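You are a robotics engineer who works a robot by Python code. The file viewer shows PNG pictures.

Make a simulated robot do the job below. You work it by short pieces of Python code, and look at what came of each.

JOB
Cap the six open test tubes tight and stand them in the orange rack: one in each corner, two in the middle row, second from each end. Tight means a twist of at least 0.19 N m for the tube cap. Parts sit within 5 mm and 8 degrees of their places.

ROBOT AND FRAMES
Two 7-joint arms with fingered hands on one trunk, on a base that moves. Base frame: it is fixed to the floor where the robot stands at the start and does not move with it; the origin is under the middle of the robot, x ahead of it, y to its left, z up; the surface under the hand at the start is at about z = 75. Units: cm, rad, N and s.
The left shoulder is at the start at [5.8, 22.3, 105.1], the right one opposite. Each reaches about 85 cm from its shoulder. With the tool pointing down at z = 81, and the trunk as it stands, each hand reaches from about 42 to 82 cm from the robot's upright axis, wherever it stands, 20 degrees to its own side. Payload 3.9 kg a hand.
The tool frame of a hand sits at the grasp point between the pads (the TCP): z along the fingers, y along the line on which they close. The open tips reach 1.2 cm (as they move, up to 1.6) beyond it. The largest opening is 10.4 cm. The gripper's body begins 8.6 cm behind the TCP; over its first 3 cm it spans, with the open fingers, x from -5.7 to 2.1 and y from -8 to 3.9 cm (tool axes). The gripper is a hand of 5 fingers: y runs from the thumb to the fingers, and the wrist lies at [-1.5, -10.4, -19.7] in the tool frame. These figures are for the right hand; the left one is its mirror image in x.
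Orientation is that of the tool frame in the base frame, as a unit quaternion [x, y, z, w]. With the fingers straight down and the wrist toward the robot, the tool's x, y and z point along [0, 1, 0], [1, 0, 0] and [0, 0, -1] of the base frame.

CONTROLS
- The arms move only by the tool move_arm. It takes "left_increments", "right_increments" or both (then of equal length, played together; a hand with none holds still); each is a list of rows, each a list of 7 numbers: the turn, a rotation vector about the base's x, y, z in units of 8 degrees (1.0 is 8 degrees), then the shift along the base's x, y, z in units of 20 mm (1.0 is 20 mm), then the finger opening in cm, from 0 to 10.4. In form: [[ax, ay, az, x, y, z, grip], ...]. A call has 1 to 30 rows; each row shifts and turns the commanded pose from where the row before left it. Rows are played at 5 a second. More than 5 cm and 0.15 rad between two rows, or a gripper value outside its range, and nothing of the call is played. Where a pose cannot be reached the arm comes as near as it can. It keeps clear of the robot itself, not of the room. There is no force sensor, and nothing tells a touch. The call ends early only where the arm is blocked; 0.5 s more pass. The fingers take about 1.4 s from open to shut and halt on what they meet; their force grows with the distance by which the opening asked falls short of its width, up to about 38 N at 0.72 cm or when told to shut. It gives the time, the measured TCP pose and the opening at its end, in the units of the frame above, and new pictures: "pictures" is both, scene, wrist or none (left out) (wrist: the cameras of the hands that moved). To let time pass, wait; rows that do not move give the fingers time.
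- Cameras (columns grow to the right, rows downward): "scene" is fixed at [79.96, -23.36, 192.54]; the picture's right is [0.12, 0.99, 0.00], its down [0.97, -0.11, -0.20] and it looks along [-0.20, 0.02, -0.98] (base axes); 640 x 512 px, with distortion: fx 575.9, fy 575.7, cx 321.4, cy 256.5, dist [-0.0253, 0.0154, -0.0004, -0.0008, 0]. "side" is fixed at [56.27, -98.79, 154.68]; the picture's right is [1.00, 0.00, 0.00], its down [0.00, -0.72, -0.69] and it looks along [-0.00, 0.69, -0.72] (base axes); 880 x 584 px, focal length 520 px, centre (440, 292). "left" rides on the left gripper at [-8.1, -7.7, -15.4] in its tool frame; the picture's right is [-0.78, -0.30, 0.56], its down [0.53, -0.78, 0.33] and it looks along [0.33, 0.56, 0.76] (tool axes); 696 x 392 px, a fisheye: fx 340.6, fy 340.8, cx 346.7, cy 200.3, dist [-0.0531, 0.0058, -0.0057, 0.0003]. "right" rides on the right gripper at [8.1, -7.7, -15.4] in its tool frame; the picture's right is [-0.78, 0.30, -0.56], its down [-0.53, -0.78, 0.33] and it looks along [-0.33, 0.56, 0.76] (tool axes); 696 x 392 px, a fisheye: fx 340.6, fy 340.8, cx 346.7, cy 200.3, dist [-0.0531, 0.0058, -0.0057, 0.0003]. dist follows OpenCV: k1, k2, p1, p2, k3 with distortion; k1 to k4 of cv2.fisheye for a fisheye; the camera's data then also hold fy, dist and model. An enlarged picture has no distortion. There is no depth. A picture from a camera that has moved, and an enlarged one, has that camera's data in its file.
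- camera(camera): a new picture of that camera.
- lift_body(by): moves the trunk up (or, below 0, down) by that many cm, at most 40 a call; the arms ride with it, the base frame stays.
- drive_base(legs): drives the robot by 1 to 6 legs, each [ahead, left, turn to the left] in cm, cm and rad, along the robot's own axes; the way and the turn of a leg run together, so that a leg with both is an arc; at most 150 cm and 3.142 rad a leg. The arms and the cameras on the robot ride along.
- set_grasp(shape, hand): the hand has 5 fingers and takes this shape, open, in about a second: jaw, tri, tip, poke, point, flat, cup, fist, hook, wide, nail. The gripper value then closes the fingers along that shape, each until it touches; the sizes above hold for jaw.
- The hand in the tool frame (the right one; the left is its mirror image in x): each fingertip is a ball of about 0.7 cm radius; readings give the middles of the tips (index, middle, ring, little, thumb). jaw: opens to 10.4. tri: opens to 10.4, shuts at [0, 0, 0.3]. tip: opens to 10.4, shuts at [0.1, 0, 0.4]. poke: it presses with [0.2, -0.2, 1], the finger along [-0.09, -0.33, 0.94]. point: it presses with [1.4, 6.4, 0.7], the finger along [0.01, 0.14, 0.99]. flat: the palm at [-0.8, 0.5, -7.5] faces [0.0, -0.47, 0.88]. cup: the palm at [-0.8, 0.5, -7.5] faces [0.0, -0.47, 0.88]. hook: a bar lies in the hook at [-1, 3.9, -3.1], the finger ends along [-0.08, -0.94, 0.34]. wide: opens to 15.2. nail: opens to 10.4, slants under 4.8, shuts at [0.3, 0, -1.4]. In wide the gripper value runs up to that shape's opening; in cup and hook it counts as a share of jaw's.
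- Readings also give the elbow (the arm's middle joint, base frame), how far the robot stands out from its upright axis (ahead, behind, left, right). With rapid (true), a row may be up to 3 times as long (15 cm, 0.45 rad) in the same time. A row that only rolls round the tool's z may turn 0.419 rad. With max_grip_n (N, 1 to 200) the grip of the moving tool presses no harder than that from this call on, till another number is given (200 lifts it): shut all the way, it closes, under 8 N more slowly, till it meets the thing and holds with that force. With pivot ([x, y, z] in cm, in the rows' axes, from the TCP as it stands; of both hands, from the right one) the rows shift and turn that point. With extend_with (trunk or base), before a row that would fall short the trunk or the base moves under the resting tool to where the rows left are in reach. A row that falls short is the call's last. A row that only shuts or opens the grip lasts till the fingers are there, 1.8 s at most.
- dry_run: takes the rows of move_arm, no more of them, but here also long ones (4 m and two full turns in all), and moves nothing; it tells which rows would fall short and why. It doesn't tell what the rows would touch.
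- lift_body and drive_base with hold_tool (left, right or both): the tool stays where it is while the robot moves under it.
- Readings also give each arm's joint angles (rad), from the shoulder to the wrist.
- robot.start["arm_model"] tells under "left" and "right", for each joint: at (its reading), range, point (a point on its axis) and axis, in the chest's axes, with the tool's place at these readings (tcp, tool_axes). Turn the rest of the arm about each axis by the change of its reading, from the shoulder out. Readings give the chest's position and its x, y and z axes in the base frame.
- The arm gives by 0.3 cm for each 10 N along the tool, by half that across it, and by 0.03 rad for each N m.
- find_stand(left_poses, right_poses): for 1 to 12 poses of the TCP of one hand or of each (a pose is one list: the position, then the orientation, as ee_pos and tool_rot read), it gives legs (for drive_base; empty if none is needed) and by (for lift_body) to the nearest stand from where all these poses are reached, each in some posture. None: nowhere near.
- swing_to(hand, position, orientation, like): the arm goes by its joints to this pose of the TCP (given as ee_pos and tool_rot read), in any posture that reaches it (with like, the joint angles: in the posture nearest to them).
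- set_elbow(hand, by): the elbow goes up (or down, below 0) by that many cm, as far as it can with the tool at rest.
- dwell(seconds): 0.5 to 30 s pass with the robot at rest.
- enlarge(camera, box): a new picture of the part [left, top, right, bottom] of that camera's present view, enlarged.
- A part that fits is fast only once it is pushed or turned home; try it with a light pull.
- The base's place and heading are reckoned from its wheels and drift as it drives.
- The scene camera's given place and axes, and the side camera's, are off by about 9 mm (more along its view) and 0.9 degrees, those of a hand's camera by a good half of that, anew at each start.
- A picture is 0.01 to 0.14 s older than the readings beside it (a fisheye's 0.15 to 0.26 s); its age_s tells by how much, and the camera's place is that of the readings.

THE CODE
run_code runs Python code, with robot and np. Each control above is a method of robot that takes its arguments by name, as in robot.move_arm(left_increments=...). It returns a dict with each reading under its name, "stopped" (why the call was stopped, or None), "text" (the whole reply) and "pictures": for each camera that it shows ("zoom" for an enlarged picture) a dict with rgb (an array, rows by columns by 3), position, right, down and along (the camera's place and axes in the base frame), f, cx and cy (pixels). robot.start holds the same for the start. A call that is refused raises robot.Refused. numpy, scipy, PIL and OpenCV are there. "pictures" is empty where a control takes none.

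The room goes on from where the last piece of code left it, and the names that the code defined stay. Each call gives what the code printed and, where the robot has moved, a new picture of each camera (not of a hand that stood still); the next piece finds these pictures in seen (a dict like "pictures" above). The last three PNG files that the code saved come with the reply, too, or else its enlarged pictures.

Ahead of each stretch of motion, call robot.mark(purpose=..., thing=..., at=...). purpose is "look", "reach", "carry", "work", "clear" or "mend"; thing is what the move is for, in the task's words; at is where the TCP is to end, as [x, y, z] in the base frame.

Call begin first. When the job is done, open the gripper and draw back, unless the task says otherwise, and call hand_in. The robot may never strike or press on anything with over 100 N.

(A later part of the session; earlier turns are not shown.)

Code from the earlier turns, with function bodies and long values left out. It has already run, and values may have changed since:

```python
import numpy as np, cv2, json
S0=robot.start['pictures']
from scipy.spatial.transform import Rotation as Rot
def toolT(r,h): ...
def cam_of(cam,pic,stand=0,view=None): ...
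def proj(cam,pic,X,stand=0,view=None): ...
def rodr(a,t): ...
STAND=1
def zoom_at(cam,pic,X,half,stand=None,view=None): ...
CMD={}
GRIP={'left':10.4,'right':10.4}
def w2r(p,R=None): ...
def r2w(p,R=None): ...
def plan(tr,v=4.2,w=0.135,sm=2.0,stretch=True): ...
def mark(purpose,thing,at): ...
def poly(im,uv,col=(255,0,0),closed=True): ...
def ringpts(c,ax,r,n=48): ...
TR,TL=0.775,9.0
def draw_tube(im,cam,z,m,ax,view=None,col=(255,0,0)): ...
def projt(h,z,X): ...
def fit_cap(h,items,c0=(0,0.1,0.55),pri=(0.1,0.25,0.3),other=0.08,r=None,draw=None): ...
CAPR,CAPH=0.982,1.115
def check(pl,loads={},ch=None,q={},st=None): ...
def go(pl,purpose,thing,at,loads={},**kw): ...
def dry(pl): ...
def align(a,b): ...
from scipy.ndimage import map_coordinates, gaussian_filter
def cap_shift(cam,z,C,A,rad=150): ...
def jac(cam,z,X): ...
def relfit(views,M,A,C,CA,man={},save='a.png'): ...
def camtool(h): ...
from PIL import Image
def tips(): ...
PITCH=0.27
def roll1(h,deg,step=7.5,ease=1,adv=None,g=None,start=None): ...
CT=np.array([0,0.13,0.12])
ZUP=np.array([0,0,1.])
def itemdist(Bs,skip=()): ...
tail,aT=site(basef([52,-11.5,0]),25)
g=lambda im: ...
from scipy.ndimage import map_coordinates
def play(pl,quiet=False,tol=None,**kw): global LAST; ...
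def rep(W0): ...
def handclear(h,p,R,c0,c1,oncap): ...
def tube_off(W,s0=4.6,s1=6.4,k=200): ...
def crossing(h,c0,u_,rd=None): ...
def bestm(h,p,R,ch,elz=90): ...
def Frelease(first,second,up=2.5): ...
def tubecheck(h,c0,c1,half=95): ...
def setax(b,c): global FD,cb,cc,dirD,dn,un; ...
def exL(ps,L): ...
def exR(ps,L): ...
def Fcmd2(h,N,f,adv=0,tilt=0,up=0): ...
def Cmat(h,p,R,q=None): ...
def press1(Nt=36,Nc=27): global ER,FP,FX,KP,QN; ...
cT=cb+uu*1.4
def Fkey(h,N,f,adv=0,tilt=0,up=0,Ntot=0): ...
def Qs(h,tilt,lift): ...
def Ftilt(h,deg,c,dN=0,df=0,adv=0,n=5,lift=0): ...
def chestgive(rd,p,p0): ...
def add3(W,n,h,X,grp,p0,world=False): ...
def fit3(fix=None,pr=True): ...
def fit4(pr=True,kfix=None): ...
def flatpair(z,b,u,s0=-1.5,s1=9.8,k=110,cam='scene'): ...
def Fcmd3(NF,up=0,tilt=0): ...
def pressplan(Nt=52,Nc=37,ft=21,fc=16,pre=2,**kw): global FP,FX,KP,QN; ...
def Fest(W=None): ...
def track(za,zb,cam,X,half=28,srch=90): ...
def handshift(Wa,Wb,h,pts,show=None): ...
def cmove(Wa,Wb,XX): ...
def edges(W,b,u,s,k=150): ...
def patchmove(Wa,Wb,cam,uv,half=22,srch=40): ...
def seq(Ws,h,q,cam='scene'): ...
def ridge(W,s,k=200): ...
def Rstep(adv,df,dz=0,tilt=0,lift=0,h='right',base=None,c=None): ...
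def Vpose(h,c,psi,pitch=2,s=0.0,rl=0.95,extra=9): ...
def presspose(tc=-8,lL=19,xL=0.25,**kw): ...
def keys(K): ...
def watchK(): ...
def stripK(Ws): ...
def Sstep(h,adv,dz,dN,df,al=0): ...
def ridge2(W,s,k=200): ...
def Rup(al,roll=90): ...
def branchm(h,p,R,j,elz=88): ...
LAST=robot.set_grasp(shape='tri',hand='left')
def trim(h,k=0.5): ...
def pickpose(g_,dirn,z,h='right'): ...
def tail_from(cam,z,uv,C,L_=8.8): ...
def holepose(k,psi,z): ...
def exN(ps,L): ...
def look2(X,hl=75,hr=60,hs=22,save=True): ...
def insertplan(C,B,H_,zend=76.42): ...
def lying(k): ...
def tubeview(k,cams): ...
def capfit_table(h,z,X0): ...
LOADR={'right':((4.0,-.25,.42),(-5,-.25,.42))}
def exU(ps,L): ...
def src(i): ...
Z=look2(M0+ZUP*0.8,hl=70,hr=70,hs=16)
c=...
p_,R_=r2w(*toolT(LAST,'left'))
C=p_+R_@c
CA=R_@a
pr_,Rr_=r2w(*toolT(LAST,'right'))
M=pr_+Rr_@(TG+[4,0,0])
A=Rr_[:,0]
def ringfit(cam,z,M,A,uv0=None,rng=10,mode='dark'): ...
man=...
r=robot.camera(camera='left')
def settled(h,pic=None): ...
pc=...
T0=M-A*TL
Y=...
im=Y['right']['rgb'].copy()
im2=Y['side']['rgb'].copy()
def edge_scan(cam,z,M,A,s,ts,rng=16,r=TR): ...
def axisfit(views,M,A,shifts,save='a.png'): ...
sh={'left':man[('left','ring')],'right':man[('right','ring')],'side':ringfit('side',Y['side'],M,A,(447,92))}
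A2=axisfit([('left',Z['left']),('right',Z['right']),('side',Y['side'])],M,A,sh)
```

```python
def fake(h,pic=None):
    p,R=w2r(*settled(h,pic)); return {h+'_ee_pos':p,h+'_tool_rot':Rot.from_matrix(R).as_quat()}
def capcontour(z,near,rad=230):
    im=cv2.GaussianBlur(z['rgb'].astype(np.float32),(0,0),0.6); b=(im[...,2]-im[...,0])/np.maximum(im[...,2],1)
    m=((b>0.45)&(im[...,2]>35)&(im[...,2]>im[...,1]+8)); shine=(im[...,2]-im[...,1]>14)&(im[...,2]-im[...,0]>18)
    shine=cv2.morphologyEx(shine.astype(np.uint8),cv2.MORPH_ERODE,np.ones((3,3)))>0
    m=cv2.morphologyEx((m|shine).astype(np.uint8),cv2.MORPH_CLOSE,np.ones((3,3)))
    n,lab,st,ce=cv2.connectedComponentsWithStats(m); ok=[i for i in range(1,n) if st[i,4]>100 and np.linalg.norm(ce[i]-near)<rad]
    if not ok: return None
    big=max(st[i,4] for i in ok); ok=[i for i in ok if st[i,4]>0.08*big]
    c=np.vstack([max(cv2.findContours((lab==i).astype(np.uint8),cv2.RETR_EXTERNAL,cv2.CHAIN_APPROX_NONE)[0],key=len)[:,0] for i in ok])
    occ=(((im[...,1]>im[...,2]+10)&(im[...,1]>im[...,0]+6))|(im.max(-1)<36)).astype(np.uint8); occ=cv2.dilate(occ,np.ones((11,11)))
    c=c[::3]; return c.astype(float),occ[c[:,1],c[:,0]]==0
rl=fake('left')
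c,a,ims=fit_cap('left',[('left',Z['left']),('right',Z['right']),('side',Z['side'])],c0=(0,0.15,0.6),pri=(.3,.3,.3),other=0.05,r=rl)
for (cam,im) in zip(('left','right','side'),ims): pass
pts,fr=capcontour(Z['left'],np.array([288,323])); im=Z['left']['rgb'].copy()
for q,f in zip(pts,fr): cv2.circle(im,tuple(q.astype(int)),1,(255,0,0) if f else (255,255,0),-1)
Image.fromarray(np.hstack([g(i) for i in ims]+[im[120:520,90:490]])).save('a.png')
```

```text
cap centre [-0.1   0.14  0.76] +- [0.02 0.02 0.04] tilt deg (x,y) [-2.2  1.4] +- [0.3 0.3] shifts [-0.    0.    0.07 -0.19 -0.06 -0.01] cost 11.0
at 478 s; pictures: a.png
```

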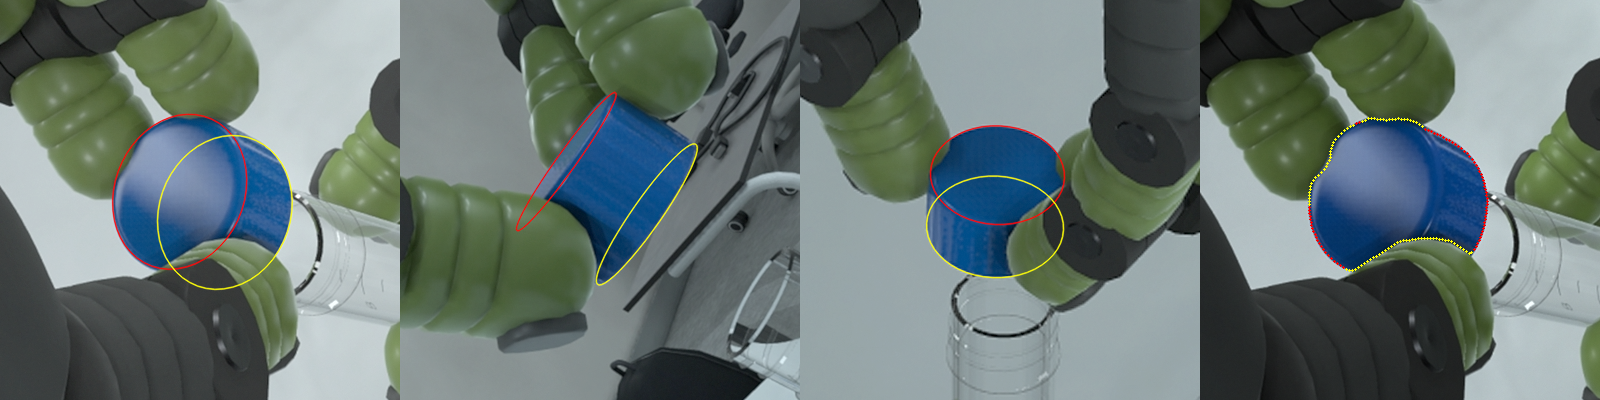

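```python
def capmeas(CH='left',TH='right',M=None,A=ZUP,uv={},c0=None,pri=(.1,.1,.15),cams=None,rng=14,Zs=None):
    global Z,C,CA,cT,aT
    Z=look2(M+ZUP*0.8,hl=70,hr=70,hs=16,save=False) if Zs is None else Zs; cams=cams or [k for k in('left','right','side') if Z[k] is not None]
    rl=fake(CH); cT,aT,ims=fit_cap(CH,[(k,Z[k]) for k in cams],c0=cT if c0 is None else c0,pri=pri,other=0.06,r=rl)
    p,R=r2w(*toolT(rl,CH)); C=p+R@cT; CA=R@aT
    man={(k,'ring'):ringfit(k,Z[k],M,A,uv.get(k),rng if k not in uv else 4) for k in cams}
    return relfit([(k,Z[k]) for k in cams],M,A,C,CA,man=man),man
cT,aT=c,a; p_,R_=settled('left'); C=p_+R_@c; CA=R_@a
D=relfit([(k,Z[k]) for k in('left','right','side')],M,A2,C,CA,man=man)
Mw=C-CA*CAPH/2-D; print('mouth',Mw)
Mr=w2r(Mw,np.eye(3))[0]; Q=align(A2,ZUP); pr_,Rr_=CMD['right']; pl_,Rl_=CMD['left']
q=pl_-D*[1,1,0]-ZUP*(D[2]-0.5)
pl=plan({'right':[(Mr+Q@(pr_-Mr),Q@Rr_,0.0,3)],'left':[(q,Rl_,0.0,3)]},sm=1.5)
r=go(pl,'work','tube cap',q); tips()
D,man=capmeas(M=Mw)
```

```text
left cap shift [-0.   0.1] ring shift [-8.5 23.4]
right cap shift [  5.3 -14.1] ring shift [-5.  13.7]
side cap shift [-4.5 -0.7] ring shift [ -5.4 -10.4]
correction [ 0.02 -0.35  0.11] resid px [ 0.5 -0.3 -2.1  1.   1.   2.1] | rim - mouth [-0.14 -0.3   1.76] gap 1.75 lateral [-0.1  -0.36  0.01]
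mouth [ 58.32 -37.44  91.79]
rows 5 | every row is in reach
right t=480.0 pos [ 57.91 -38.23  87.9 ] err [-0.06  0.02 -0.07] rot err [0.01 0.   0.  ] grip 0.70
left t=480.0 pos [ 58.01 -37.45  93.62] err [-0.12  0.09  0.03] rot err [ 0.  0. -0.] grip 1.43
left w 1.43 [[-0.8, 1.43, 0.39], [0.91, 1.33, 0.4], [-0.14, -1.5, 0.24]]
right w 0.70 [[0.98, 0.97, 0.45], [-0.77, 1.06, 0.33], [-0.05, -1.5, 0.23]]
cap centre [-0.07  0.1   0.76] +- [0.02 0.02 0.04] tilt deg (x,y) [-2.8  0.7] +- [0.3 0.4] shifts [ 0.   -0.   -0.1   0.02 -0.06 -0.1 ] cost 11.0
left cap shift [-0. -0.] ring shift [ 11. -15.]
right cap shift [-7.2  1.2] ring shift [ 1.5 -9. ]
side cap shift [-3.9 -7.1] ring shift [-5.  6.]
correction [0.02 0.22 0.01] resid px [-0.1 -1.8 -1.7  1.9  0.   1.6] | rim - mouth [0.03 0.18 0.54] gap 0.54 lateral [0.03 0.18 0.  ]
at 480 s; pictures: scene, left, side, a.png
```

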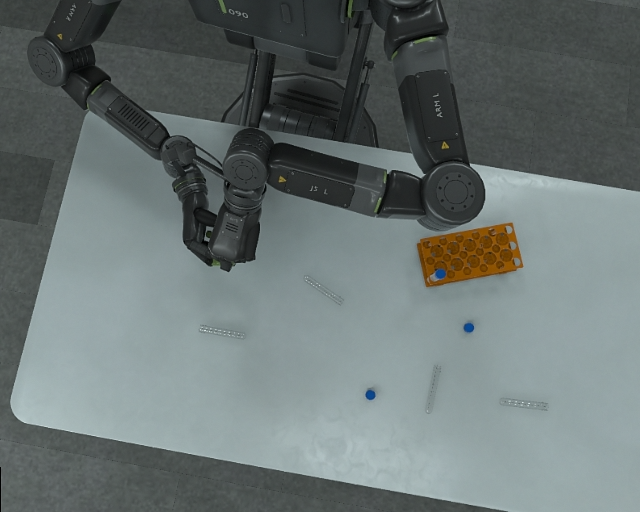

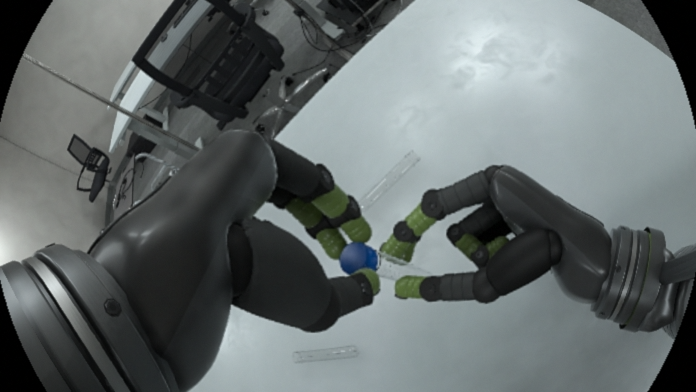

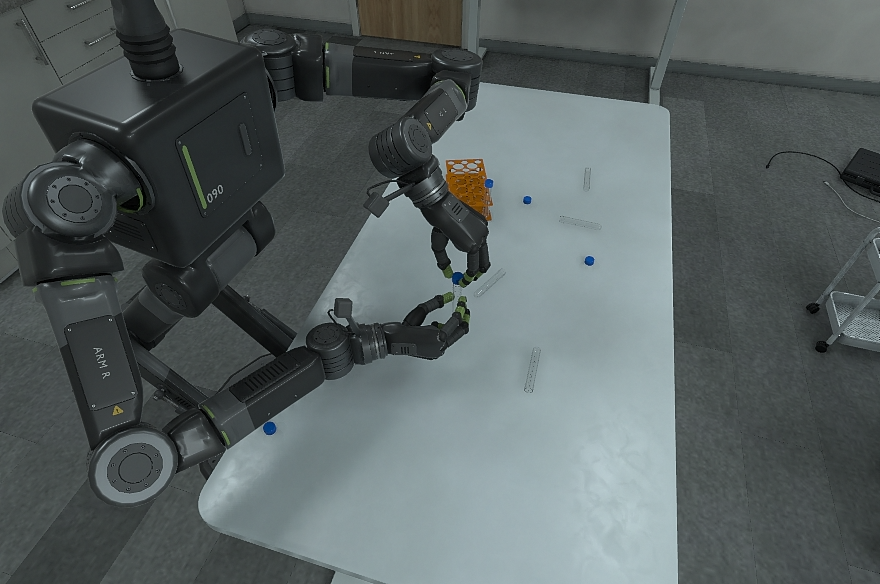

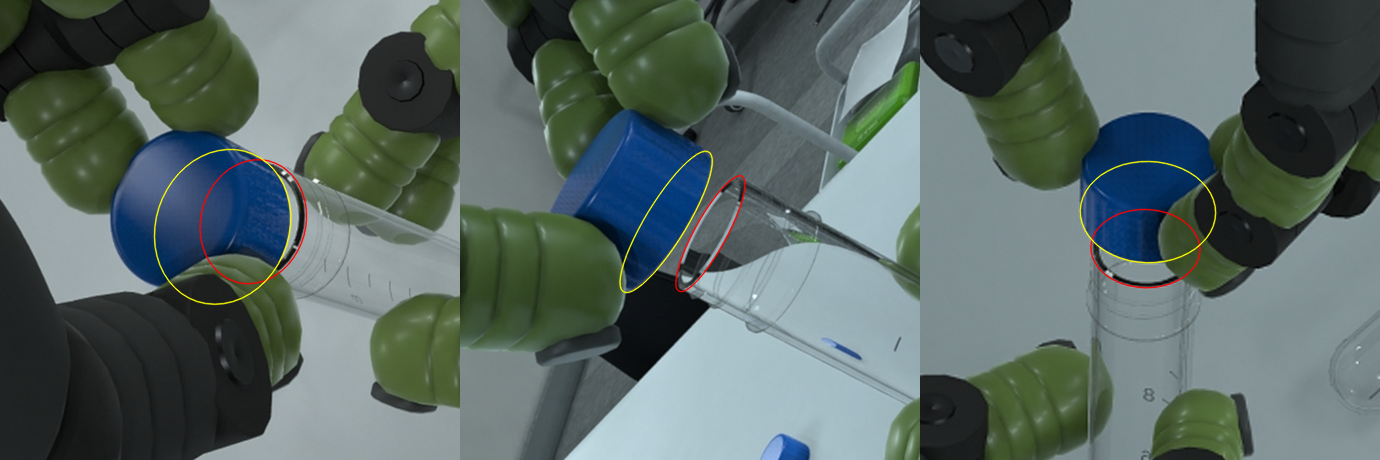

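```python
def stepdown(D,gap,gain=0.9,h='left',rows=3):
    p,R=CMD[h]; lat=D*[1,1,0]*gain; dz=D[2]-gap
    return {h:[(p,R,0.0),(p-lat-ZUP*dz*0.3,R,0.0),(p-lat-ZUP*dz*0.8,R,0.0),(p-lat-ZUP*dz,R,0.0)]}
Mw=C-CA*CAPH/2-D; pl=stepdown(D,0.12); mark('work','tube cap',pl['left'][-1][0]); r=play(pl)
D,man=capmeas(M=Mw,rng=10)
for h in('left','right'):
    p,R=settled(h); pc,Rc=r2w(*CMD[h]); print(h,p-pc,Rot.from_matrix(R@Rc.T).as_rotvec())
```

```text
left t=480.9 pos [ 58.09 -37.65  93.16] err [-0.02  0.05 -0.01] rot err [ 0.  0. -0.] grip 1.34
cap centre [-0.04  0.13  0.78] +- [0.02 0.02 0.04] tilt deg (x,y) [-2.3  0.8] +- [0.3 0.4] shifts [ 0.    0.   -0.26 -0.03  0.01 -0.14] cost 14.2
left cap shift [0. 0.] ring shift [-8.   9.5]
right cap shift [-19.3  -2.1] ring shift [ 5. -8.]
side cap shift [ 1.  -9.5] ring shift [-10.5  12. ]
correction [-0.03  0.04  0.22] resid px [-17.1  10.    7.2 -10.7 -13.4   9.3] | rim - mouth [-0.09  0.05  0.23] gap 0.23 lateral [-0.09  0.05  0.  ]
left [-0.17  0.09 -0.04] [ 0.  0. -0.]
right [-0.04  0.05  0.03] [ 0.01  0.   -0.  ]
at 481 s; pictures: scene, left, side, a.png
```

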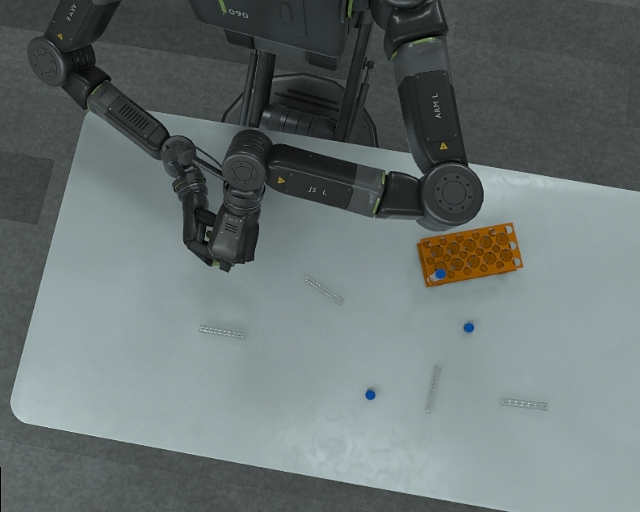

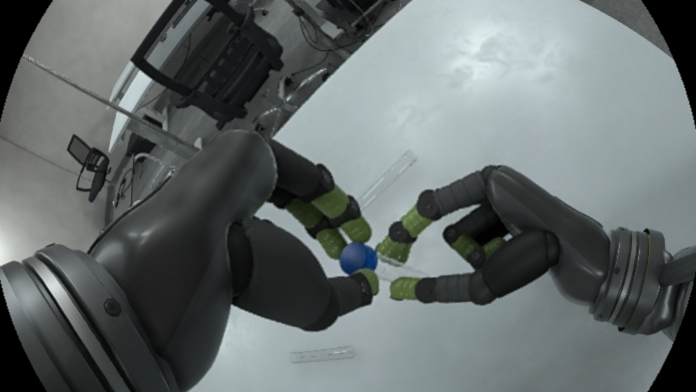

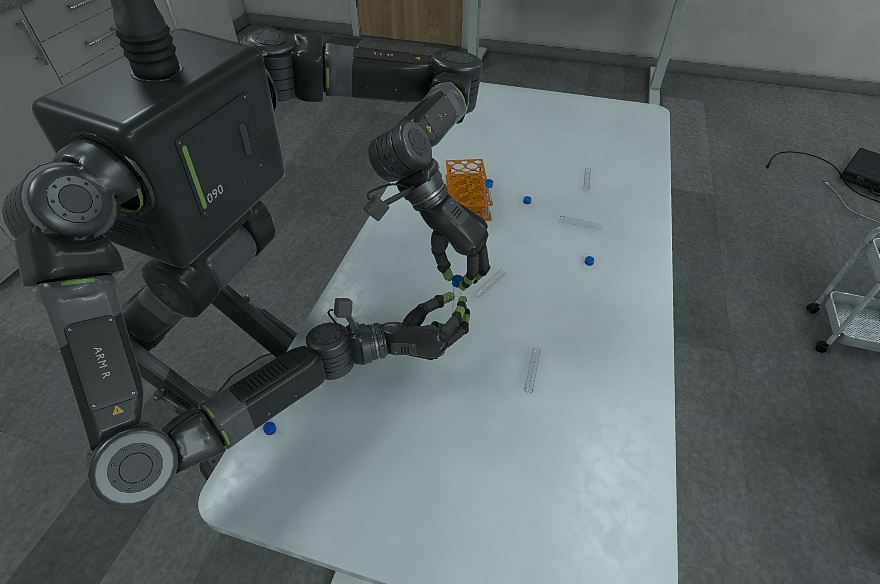

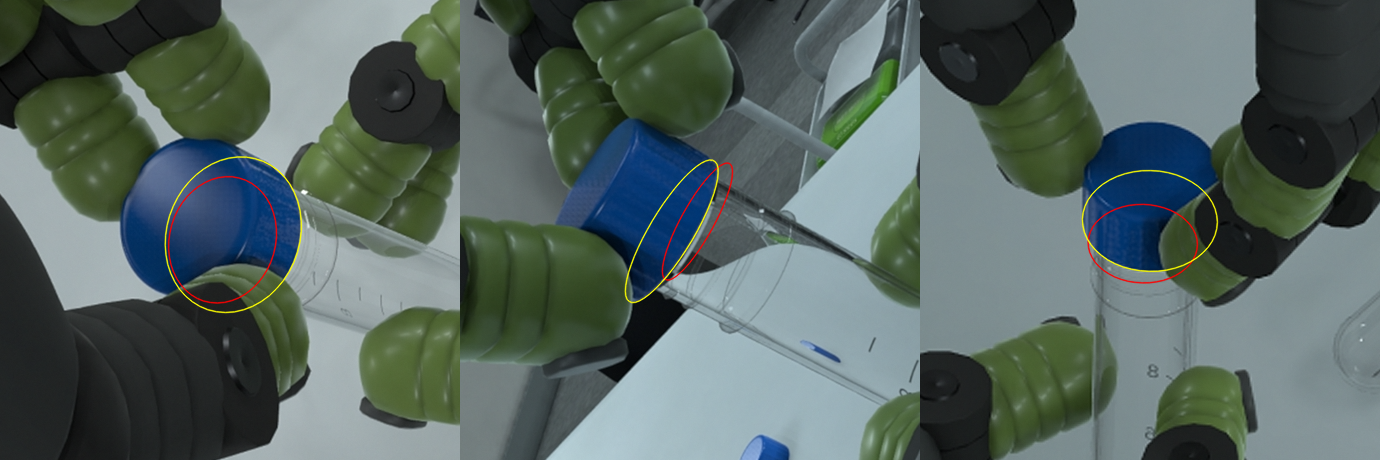

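```python
def edge_scan2(cam,z,M,A,ts,ra=22,rb=20,r=TR):
    p,_=cam_of(cam,z,STAND,None); w=(M-p)-((M-p)@A)*A; d=np.linalg.norm(w); w/=d; sv=np.cross(A,w); sn=r/d
    im=z['rgb'].astype(float); G=gaussian_filter(im.mean(-1),0.8); gy,gx=np.gradient(G)
    bad=((im[...,1]>im[...,2]+12)&(im[...,1]>im[...,0]+8))|(im.max(-1)<60)|((im[...,2]-im[...,0]>0.42*im[...,2])); bad=cv2.dilate(bad.astype(np.uint8),np.ones((7,7))).astype(float)
    E=[proj(cam,z,np.array([M+r*(sg*sv*np.sqrt(1-sn*sn)-w*sn)-A*t for t in ts]),STAND) for sg in(1,-1)]
    tv=(E[0][-1]+E[1][-1])-(E[0][0]+E[1][0]); n=np.array([tv[1],-tv[0]])/np.linalg.norm(tv); k=(np.array(ts)/ts[-1])[:,None]
    Gn=np.minimum(np.abs(gx*n[0]+gy*n[1]),3)*(bad<.5)
    def sc(a,b):
        v=[map_coordinates(Gn,(e+n*(a+b*k))[:,::-1].T,order=1,cval=0).sum() for e in E]; return np.sqrt(v[0]+1)+np.sqrt(v[1]+1)
    v,a,b=max((sc(a,b),a,b) for a in np.arange(-ra,ra+.1,1.0) for b in np.arange(-rb,rb+.1,1.5))
    v,a,b=max((sc(x,y),x,y) for x in np.arange(a-1.5,a+1.6,0.25) for y in np.arange(b-2,b+2.1,0.5))
    return n,a,b,[e+n*(a+b*k) for e in E]
def latfit(Z,M,A,C,CA,cams=('left','right','side'),save='a.png',t0=1.4):
    rim=C-CA*CAPH/2; Js=[];bs=[];Jt=[];bt=[];ims=[]; ts=np.arange(t0,8.5,0.04)
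    e1=np.cross([0,1,0],A); e1/=np.linalg.norm(e1); e2=np.cross(A,e1)
    for cam in cams:
        z=Z[cam]; n,a,b,E=edge_scan2(cam,z,M,A,ts); s=cap_shift(cam,z,C,CA); J=n@jac(cam,z,M)
        Js.append([J@e1,J@e2]); bs.append(n@(s+proj(cam,z,rim,STAND)[0]-proj(cam,z,M+A*((rim-M)@A),STAND)[0])-a)
        J=n@jac(cam,z,M-A*ts[-1]); Jt.append([-J@e1*ts[-1],-J@e2*ts[-1]]); bt.append(b)
        im=g(z['rgb'].copy()); poly(im,proj(cam,z,ringpts(rim,CA,CAPR),STAND)+s,(255,255,0))
        for e in E:
            for q in e[::6]: cv2.circle(im,tuple(np.round(q).astype(int)),1,(255,0,0),-1)
        u=np.clip(proj(cam,z,M-A*1.0,STAND)[0].astype(int),280,[im.shape[1]-280,im.shape[0]-280]); ims.append(im[u[1]-280:u[1]+280,u[0]-280:u[0]+280])
    x=np.linalg.lstsq(np.array(Js),np.array(bs),rcond=None)[0]; y=np.linalg.lstsq(np.array(Jt),np.array(bt),rcond=None)[0]; A2=A+y[0]*e1+y[1]*e2; A2/=np.linalg.norm(A2)
    lat=x[0]*e1+x[1]*e2; print('rim off axis',lat,'resid px',(np.array(Js)@x-bs).round(1),'| tube axis deg',np.degrees(A2[:2]).round(1),'resid',(np.array(Jt)@y-bt).round(1),'| cap axis deg',np.degrees(CA[:2]).round(1))
    Image.fromarray(np.hstack(ims)).save(save); return lat,A2
lat,A2=latfit(Z,Mw,ZUP,C,CA)
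```

```text
rim off axis [0.05 0.12 0.  ] resid px [ 1.3 -1.4  0.3] | tube axis deg [-0.8 -1.3] resid [ 4.9 -4.5  0.9] | cap axis deg [-0.1 -2.5]
at 481 s; pictures: a.png
```

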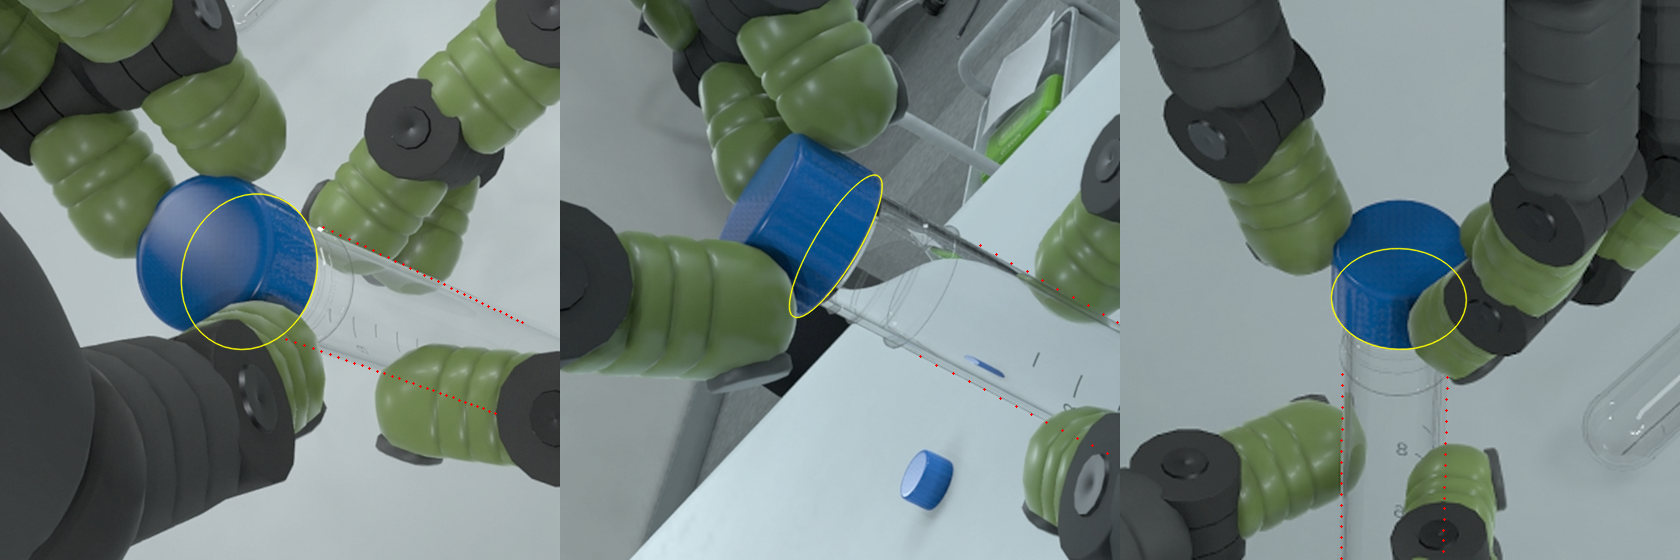

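```python
p,R=CMD['left']; l=lat*1.0
pl={'left':[(p,R,0.0),(p-l-ZUP*0.03,R,0.0),(p-l-ZUP*0.2,R,0.0),(p-l-ZUP*0.4,R,0.0)]}; mark('work','tube cap',pl['left'][-1][0]); r=play(pl)
def capmeas2(CH='left',M=None,A=ZUP,pri=(.1,.1,.2),t0=1.4):
    global Z,C,CA,cT,aT
    Z=look2(M+ZUP*0.0,hl=70,hr=70,hs=16,save=False); cams=[k for k in('left','right','side') if Z[k] is not None]
    rl=fake(CH); cT,aT,ims=fit_cap(CH,[(k,Z[k]) for k in cams],c0=cT,pri=pri,other=0.06,r=rl)
    p,R=r2w(*toolT(rl,CH)); C=p+R@cT; CA=R@aT; print('cap',C,'rim above mouth %.2f'%((C-CA*CAPH/2-M)@A)); tips()
    return latfit(Z,M,A,C,CA,cams,t0=t0)
lat,A2=capmeas2(M=Mw)
```

```text
left t=482.0 pos [ 57.95 -37.78  92.8 ] err [-0.11  0.04  0.03] rot err [ 0.  0. -0.] grip 1.35
cap centre [-0.02  0.12  0.74] +- [0.02 0.02 0.04] tilt deg (x,y) [-8.1 -0.6] +- [0.4 0.6] shifts [ 0.   -0.   -0.07  0.08 -0.15 -0.04] cost 37.8
cap [ 58.34 -37.72  92.18] rim above mouth -0.15
left w 1.35 [[-0.8, 1.43, 0.39], [0.91, 1.33, 0.4], [-0.02, -1.49, 0.19]]
right w 0.70 [[0.98, 0.97, 0.45], [-0.77, 1.06, 0.33], [-0.06, -1.48, 0.33]]
rim off axis [-0.02 -0.12 -0.  ] resid px [-4.   4.1 -0.9] | tube axis deg [-0.1  1.1] resid [-1.7  1.5 -0.3] | cap axis deg [-4.2 -7. ]
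at 482 s; pictures: scene, side, a.png
```

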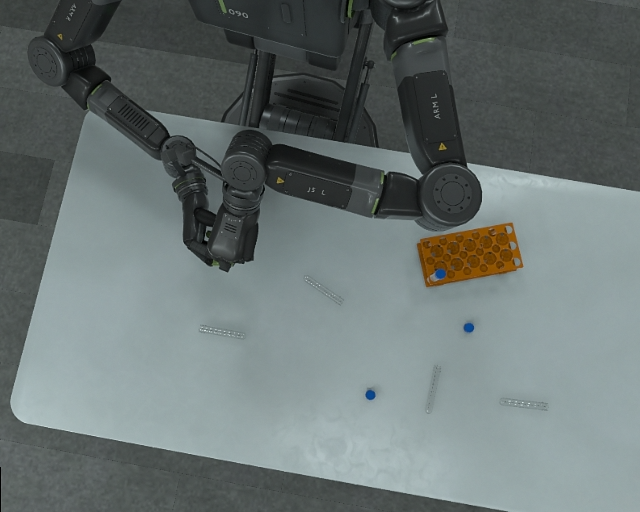

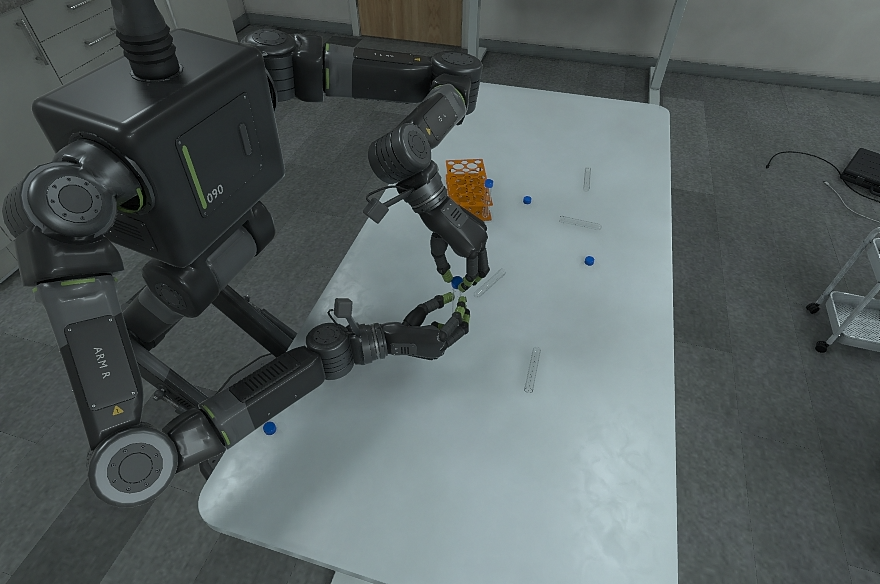

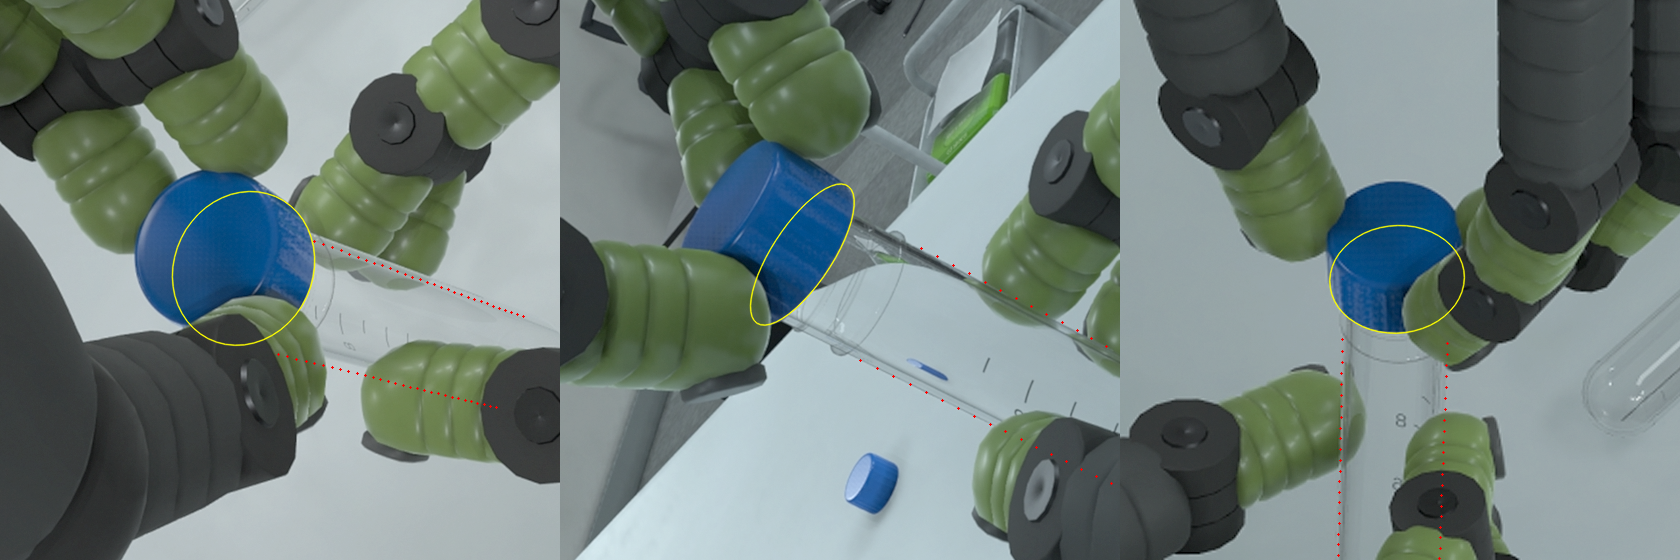

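```python
p,R=CMD['left']; l=np.array([0.07,0.11,0])
pl={'left':[(p,R,0.0),(p+l,R,0.0),(p+l-ZUP*0.1,R,0.0)]}; mark('work','tube cap',pl['left'][-1][0]); r=play(pl)
lat,A2=capmeas2(M=Mw)
```

```text
left t=482.7 pos [ 58.22 -37.67  92.75] err [0.09 0.04 0.08] rot err [ 0.  0. -0.] grip 1.34
cap centre [-0.08  0.08  0.7 ] +- [0.02 0.02 0.04] tilt deg (x,y) [-6.7 -0.4] +- [0.3 0.5] shifts [ 0.   -0.   -0.36 -0.02 -0.04 -0.12] cost 24.1
cap [ 58.31 -37.72  91.97] rim above mouth -0.36
left w 1.34 [[-0.8, 1.43, 0.39], [0.91, 1.33, 0.4], [-0.02, -1.49, 0.19]]
right w 0.71 [[0.98, 0.97, 0.45], [-0.77, 1.06, 0.33], [-0.07, -1.57, 0.35]]
rim off axis [ 0.08 -0.03  0.  ] resid px [-1.   1.1 -0.2] | tube axis deg [-0.7  1.2] resid [ 4.9 -4.5  0.9] | cap axis deg [-3.2 -5.8]
at 483 s; pictures: scene, side, a.png
```

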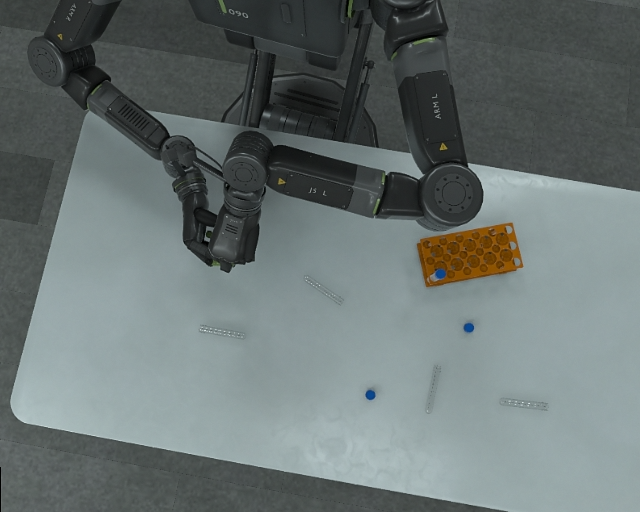

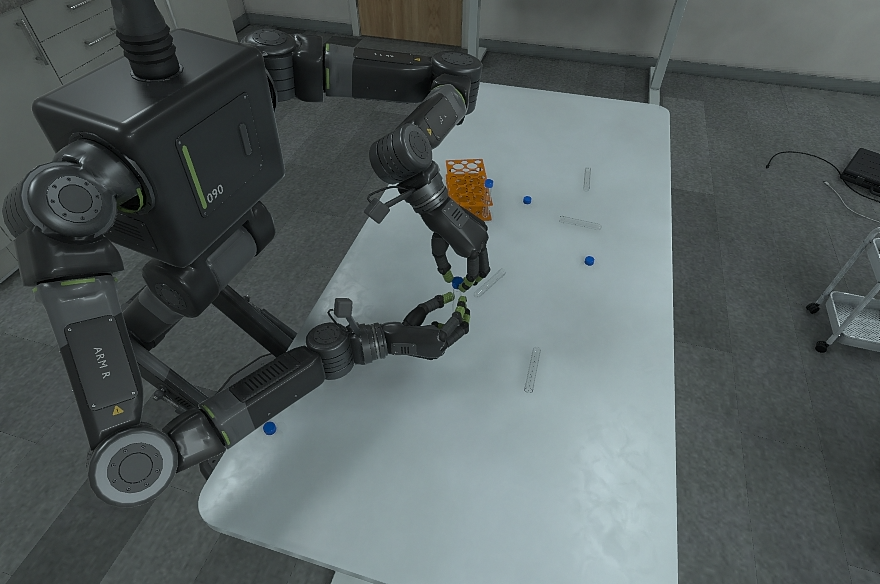

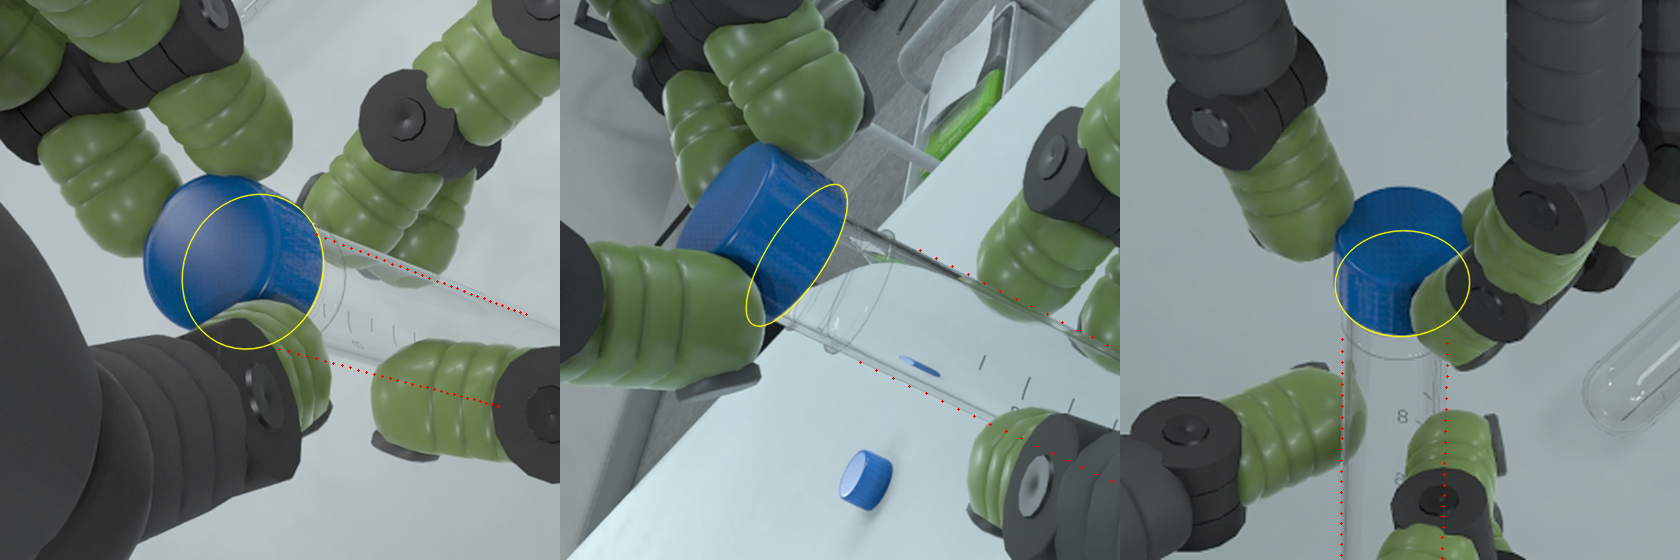

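```python
CT0=CT.copy(); CT=np.array([-0.03,0.11,0.7])
pl={'left':roll1('left',80,adv=0.12)}; Bs=check(pl)
r=go(pl,'work','tube cap',pl['left'][-1][0])
lat,A2=capmeas2(M=Mw,pri=(.15,.15,.4))
```

```text
left: arm-table 27.6 hand-table 16.4 rack 18.4(row 12) joint margin 0.43(j6) maxdq 0.20 ikerr 0.000 end q [ 1.45  0.65 -1.38  1.72  1.72 -1.09 -0.48] elbow [ 57.   1. 109.]
left-right clearance [1.9 1.9 1.9 1.9 1.9 1.9 1.9 1.9 1.9 1.8 1.8 1.8 1.8]
rows 12 | every row is in reach
left t=485.5 pos [ 58.06 -37.67  92.61] err [-0.22  0.02  0.06] rot err [ 0. -0. -0.] grip 1.31
cap centre [-0.15  0.15  0.84] +- [0.02 0.02 0.04] tilt deg (x,y) [-0.6  1.3] +- [0.6 0.7] shifts [ 0.   -0.    0.11 -0.05  0.02  0.19] cost 91.3
cap [ 58.17 -37.54  91.94] rim above mouth -0.40
left w 1.31 [[-0.92, 1.45, 0.32], [0.77, 1.29, 0.36], [-0.03, -1.56, 0.25]]
right w 0.71 [[0.98, 0.97, 0.45], [-0.77, 1.06, 0.33], [0.06, -1.44, 0.43]]
rim off axis [-0.07  0.    0.  ] resid px [-0.4  0.2 -0.5] | tube axis deg [ 0.1 -0.8] resid [-3.3  1.6 -3.6] | cap axis deg [-1.1 -1.1]
at 486 s; pictures: scene, left, side, a.png
```

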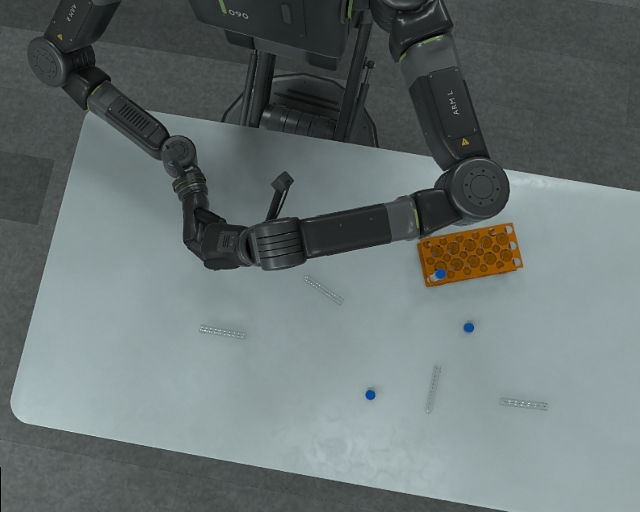

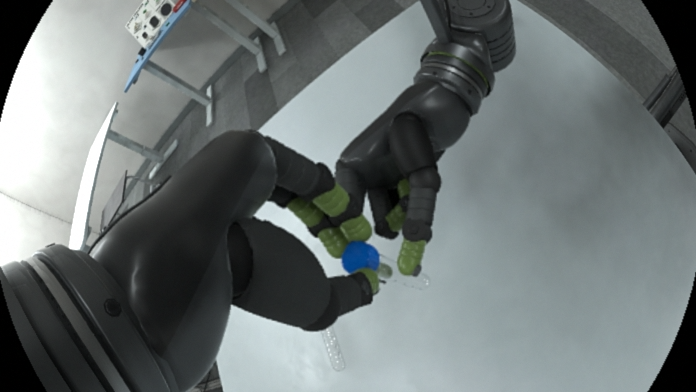

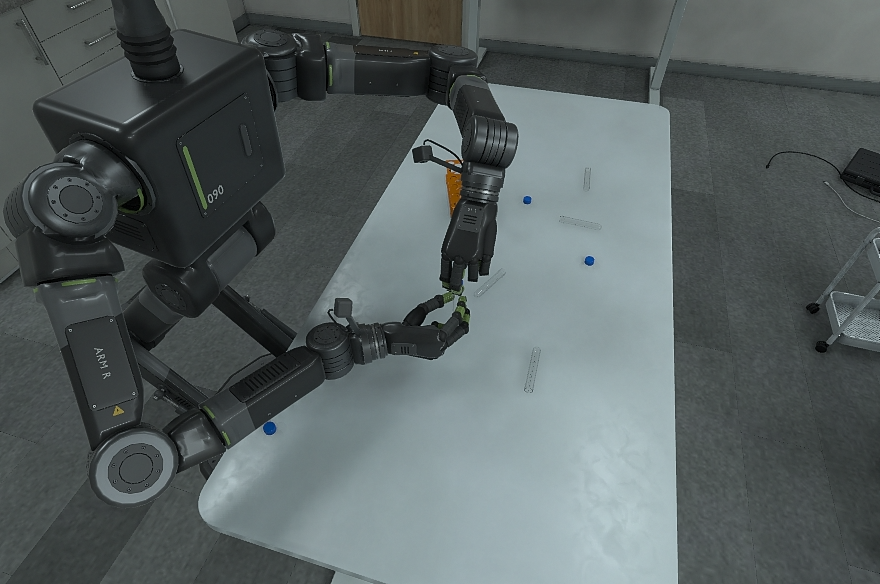

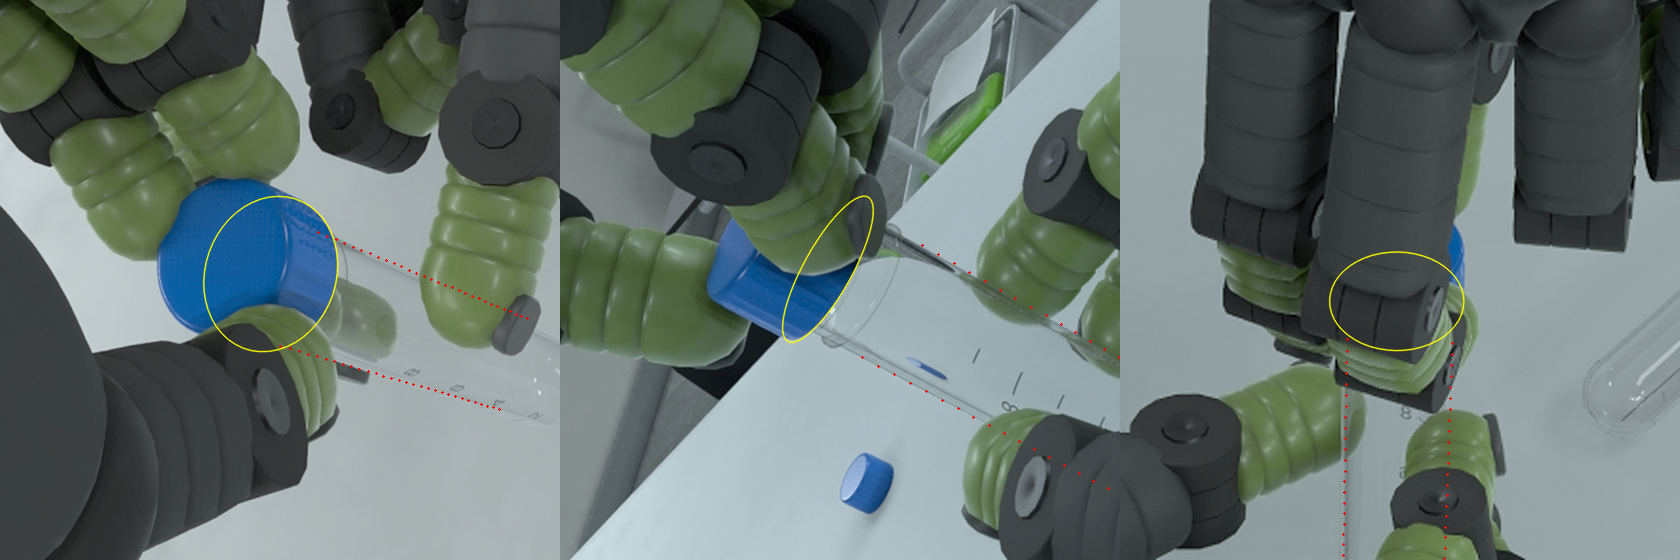

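```python
def settube(TH,M,A):
    global MT,AT_
    p,R=settled(TH); MT=R.T@(M-p); AT_=R.T@A; print('mouth in',TH,MT,AT_)
def twist2(dc,dt,CH='left',TH='right',step=7.5,adv=0.0,ease=2,pitch=None,start=None):
    S=start or CMD; pitch=PITCH if pitch is None else pitch
    pc,Rc=S[CH][:2]; pt,Rt=S[TH][:2]; c=pc+Rc@CT; m=pt+Rt@MT; a=Rt@AT_; ac=-Rc[:,2]
    n=int(np.ceil(max(abs(dc),abs(dt))/step))+ease; v=np.minimum(np.minimum(np.arange(1,n+1),np.arange(n,0,-1))/(ease+1),1); s=np.r_[0,np.cumsum(v)/v.sum()]; pl={CH:[],TH:[]}
    for t in s:
        Q=rodr(ac,np.radians(-dc*t)); pl[CH].append((c+Q@(pc-c)-ac*(pitch*(dc+dt)/360+adv)*t,Q@Rc,GRIP[CH]))
        Q=rodr(a,np.radians(dt*t)); pl[TH].append((m+Q@(pt-m),Q@Rt,GRIP[TH]))
    return pl
CT=np.array([-0.06,0.12,0.8]); settube('right',np.array([58.24,-37.58,91.79]),ZUP)
pl=twist2(70,50,adv=0.12); Bs=check(pl,loads=LOADR); itemdist(Bs); d=dry(pl)
```

```text
mouth in right [ 3.75 -0.45  0.61] [ 1.   -0.05  0.02]
left: arm-table 26.7 hand-table 16.2 rack 17.5(row 4) joint margin 0.19(j6) maxdq 0.15 ikerr 0.000 end q [ 1.49  0.27 -1.36  1.15  2.01 -1.81 -1.73] elbow [ 57. -11. 110.]
right: arm-table 4.1 hand-table 6.0 rack 35.4(row 0) joint margin 0.62(j4) maxdq 0.34 ikerr 0.000 end q [ 0.66  0.31 -0.69  1.24  2.13 -1.05  0.06] elbow [ 22. -61.  89.]
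left-right clearance [-0.4 -0.4 -0.3 -0.3 -0.3 -0.3 -0.4 -0.4 -0.4 -0.5 -0.5 -0.5 -0.5]
left to loose parts 18.8 (row 2)
right to loose parts 5.3 (row 5)
rows 12 | every row is in reach
at 486 s; pictures: scene, side
```

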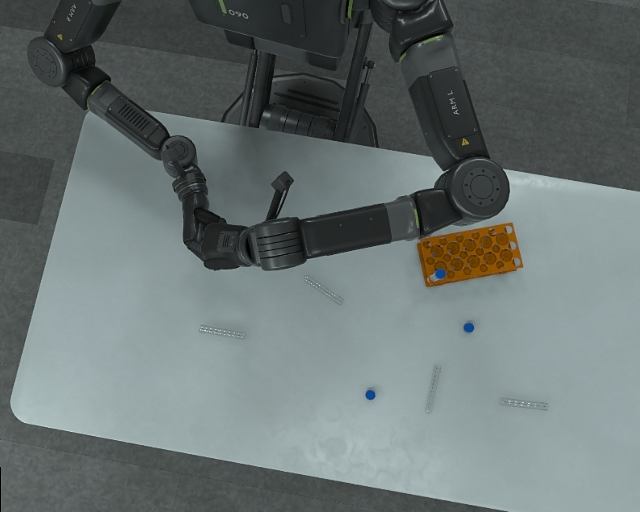

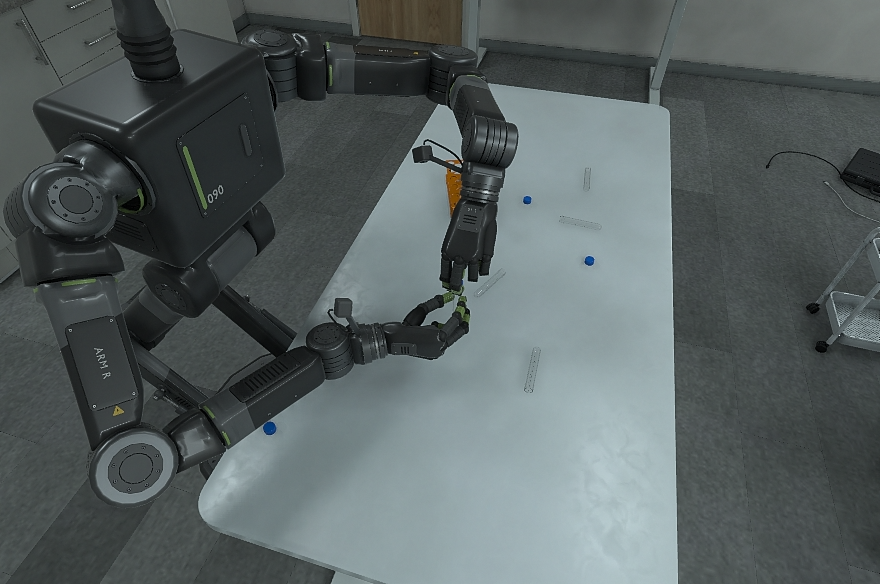

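```python
Bs=check(pl)
r=go(pl,'work','tube cap',pl['left'][-1][0])
def collar_gap(Z,cam,C,CA,M,A):
    pass
lat,A2=capmeas2(M=Mw,pri=(.15,.15,.4))
```

```text
left: arm-table 26.7 hand-table 16.2 rack 17.5(row 4) joint margin 0.19(j6) maxdq 0.15 ikerr 0.000 end q [ 1.49  0.27 -1.36  1.15  2.01 -1.81 -1.73] elbow [ 57. -11. 110.]
right: arm-table 4.1 hand-table 6.0 rack 36.0(row 0) joint margin 0.62(j4) maxdq 0.34 ikerr 0.000 end q [ 0.66  0.31 -0.69  1.24  2.13 -1.05  0.06] elbow [ 22. -61.  89.]
left-right clearance [1.8 1.8 1.8 1.9 2.  2.1 2.  1.9 1.8 1.7 1.7 1.7 1.7]
rows 12 | every row is in reach
left t=488.6 pos [ 58.1  -37.77  92.39] err [-0.2   0.08  0.05] rot err [-0.  0.  0.] grip 1.54
right t=488.6 pos [ 58.19 -38.03  87.87] err [-0.27  0.1  -0.1 ] rot err [ 0.    0.01 -0.  ] grip 0.01
cap centre [-0.39  0.08  0.58] +- [0.02 0.03 0.05] tilt deg (x,y) [22.9  4.5] +- [1.  1.1] shifts [ 0.   -0.    0.48 -0.02 -0.17  0.32] cost 2850.9
cap [ 58.33 -37.24  91.94] rim above mouth -0.35
left w 1.54 [[-0.92, 1.45, 0.32], [0.89, 1.27, 0.4], [-0.03, -1.56, 0.25]]
right w 0.01 [[0.85, 0.48, 0.41], [-0.91, 0.46, 0.34], [0.03, -0.38, 0.25]]
rim off axis [0.27 0.41 0.  ] resid px [-0.9 -3.2  3. ] | tube axis deg [2.3 4.3] resid [ 2.3  7.  -6.1] | cap axis deg [ -3.  -21.3]
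at 489 s; pictures: scene, right, left, side, a.png
```

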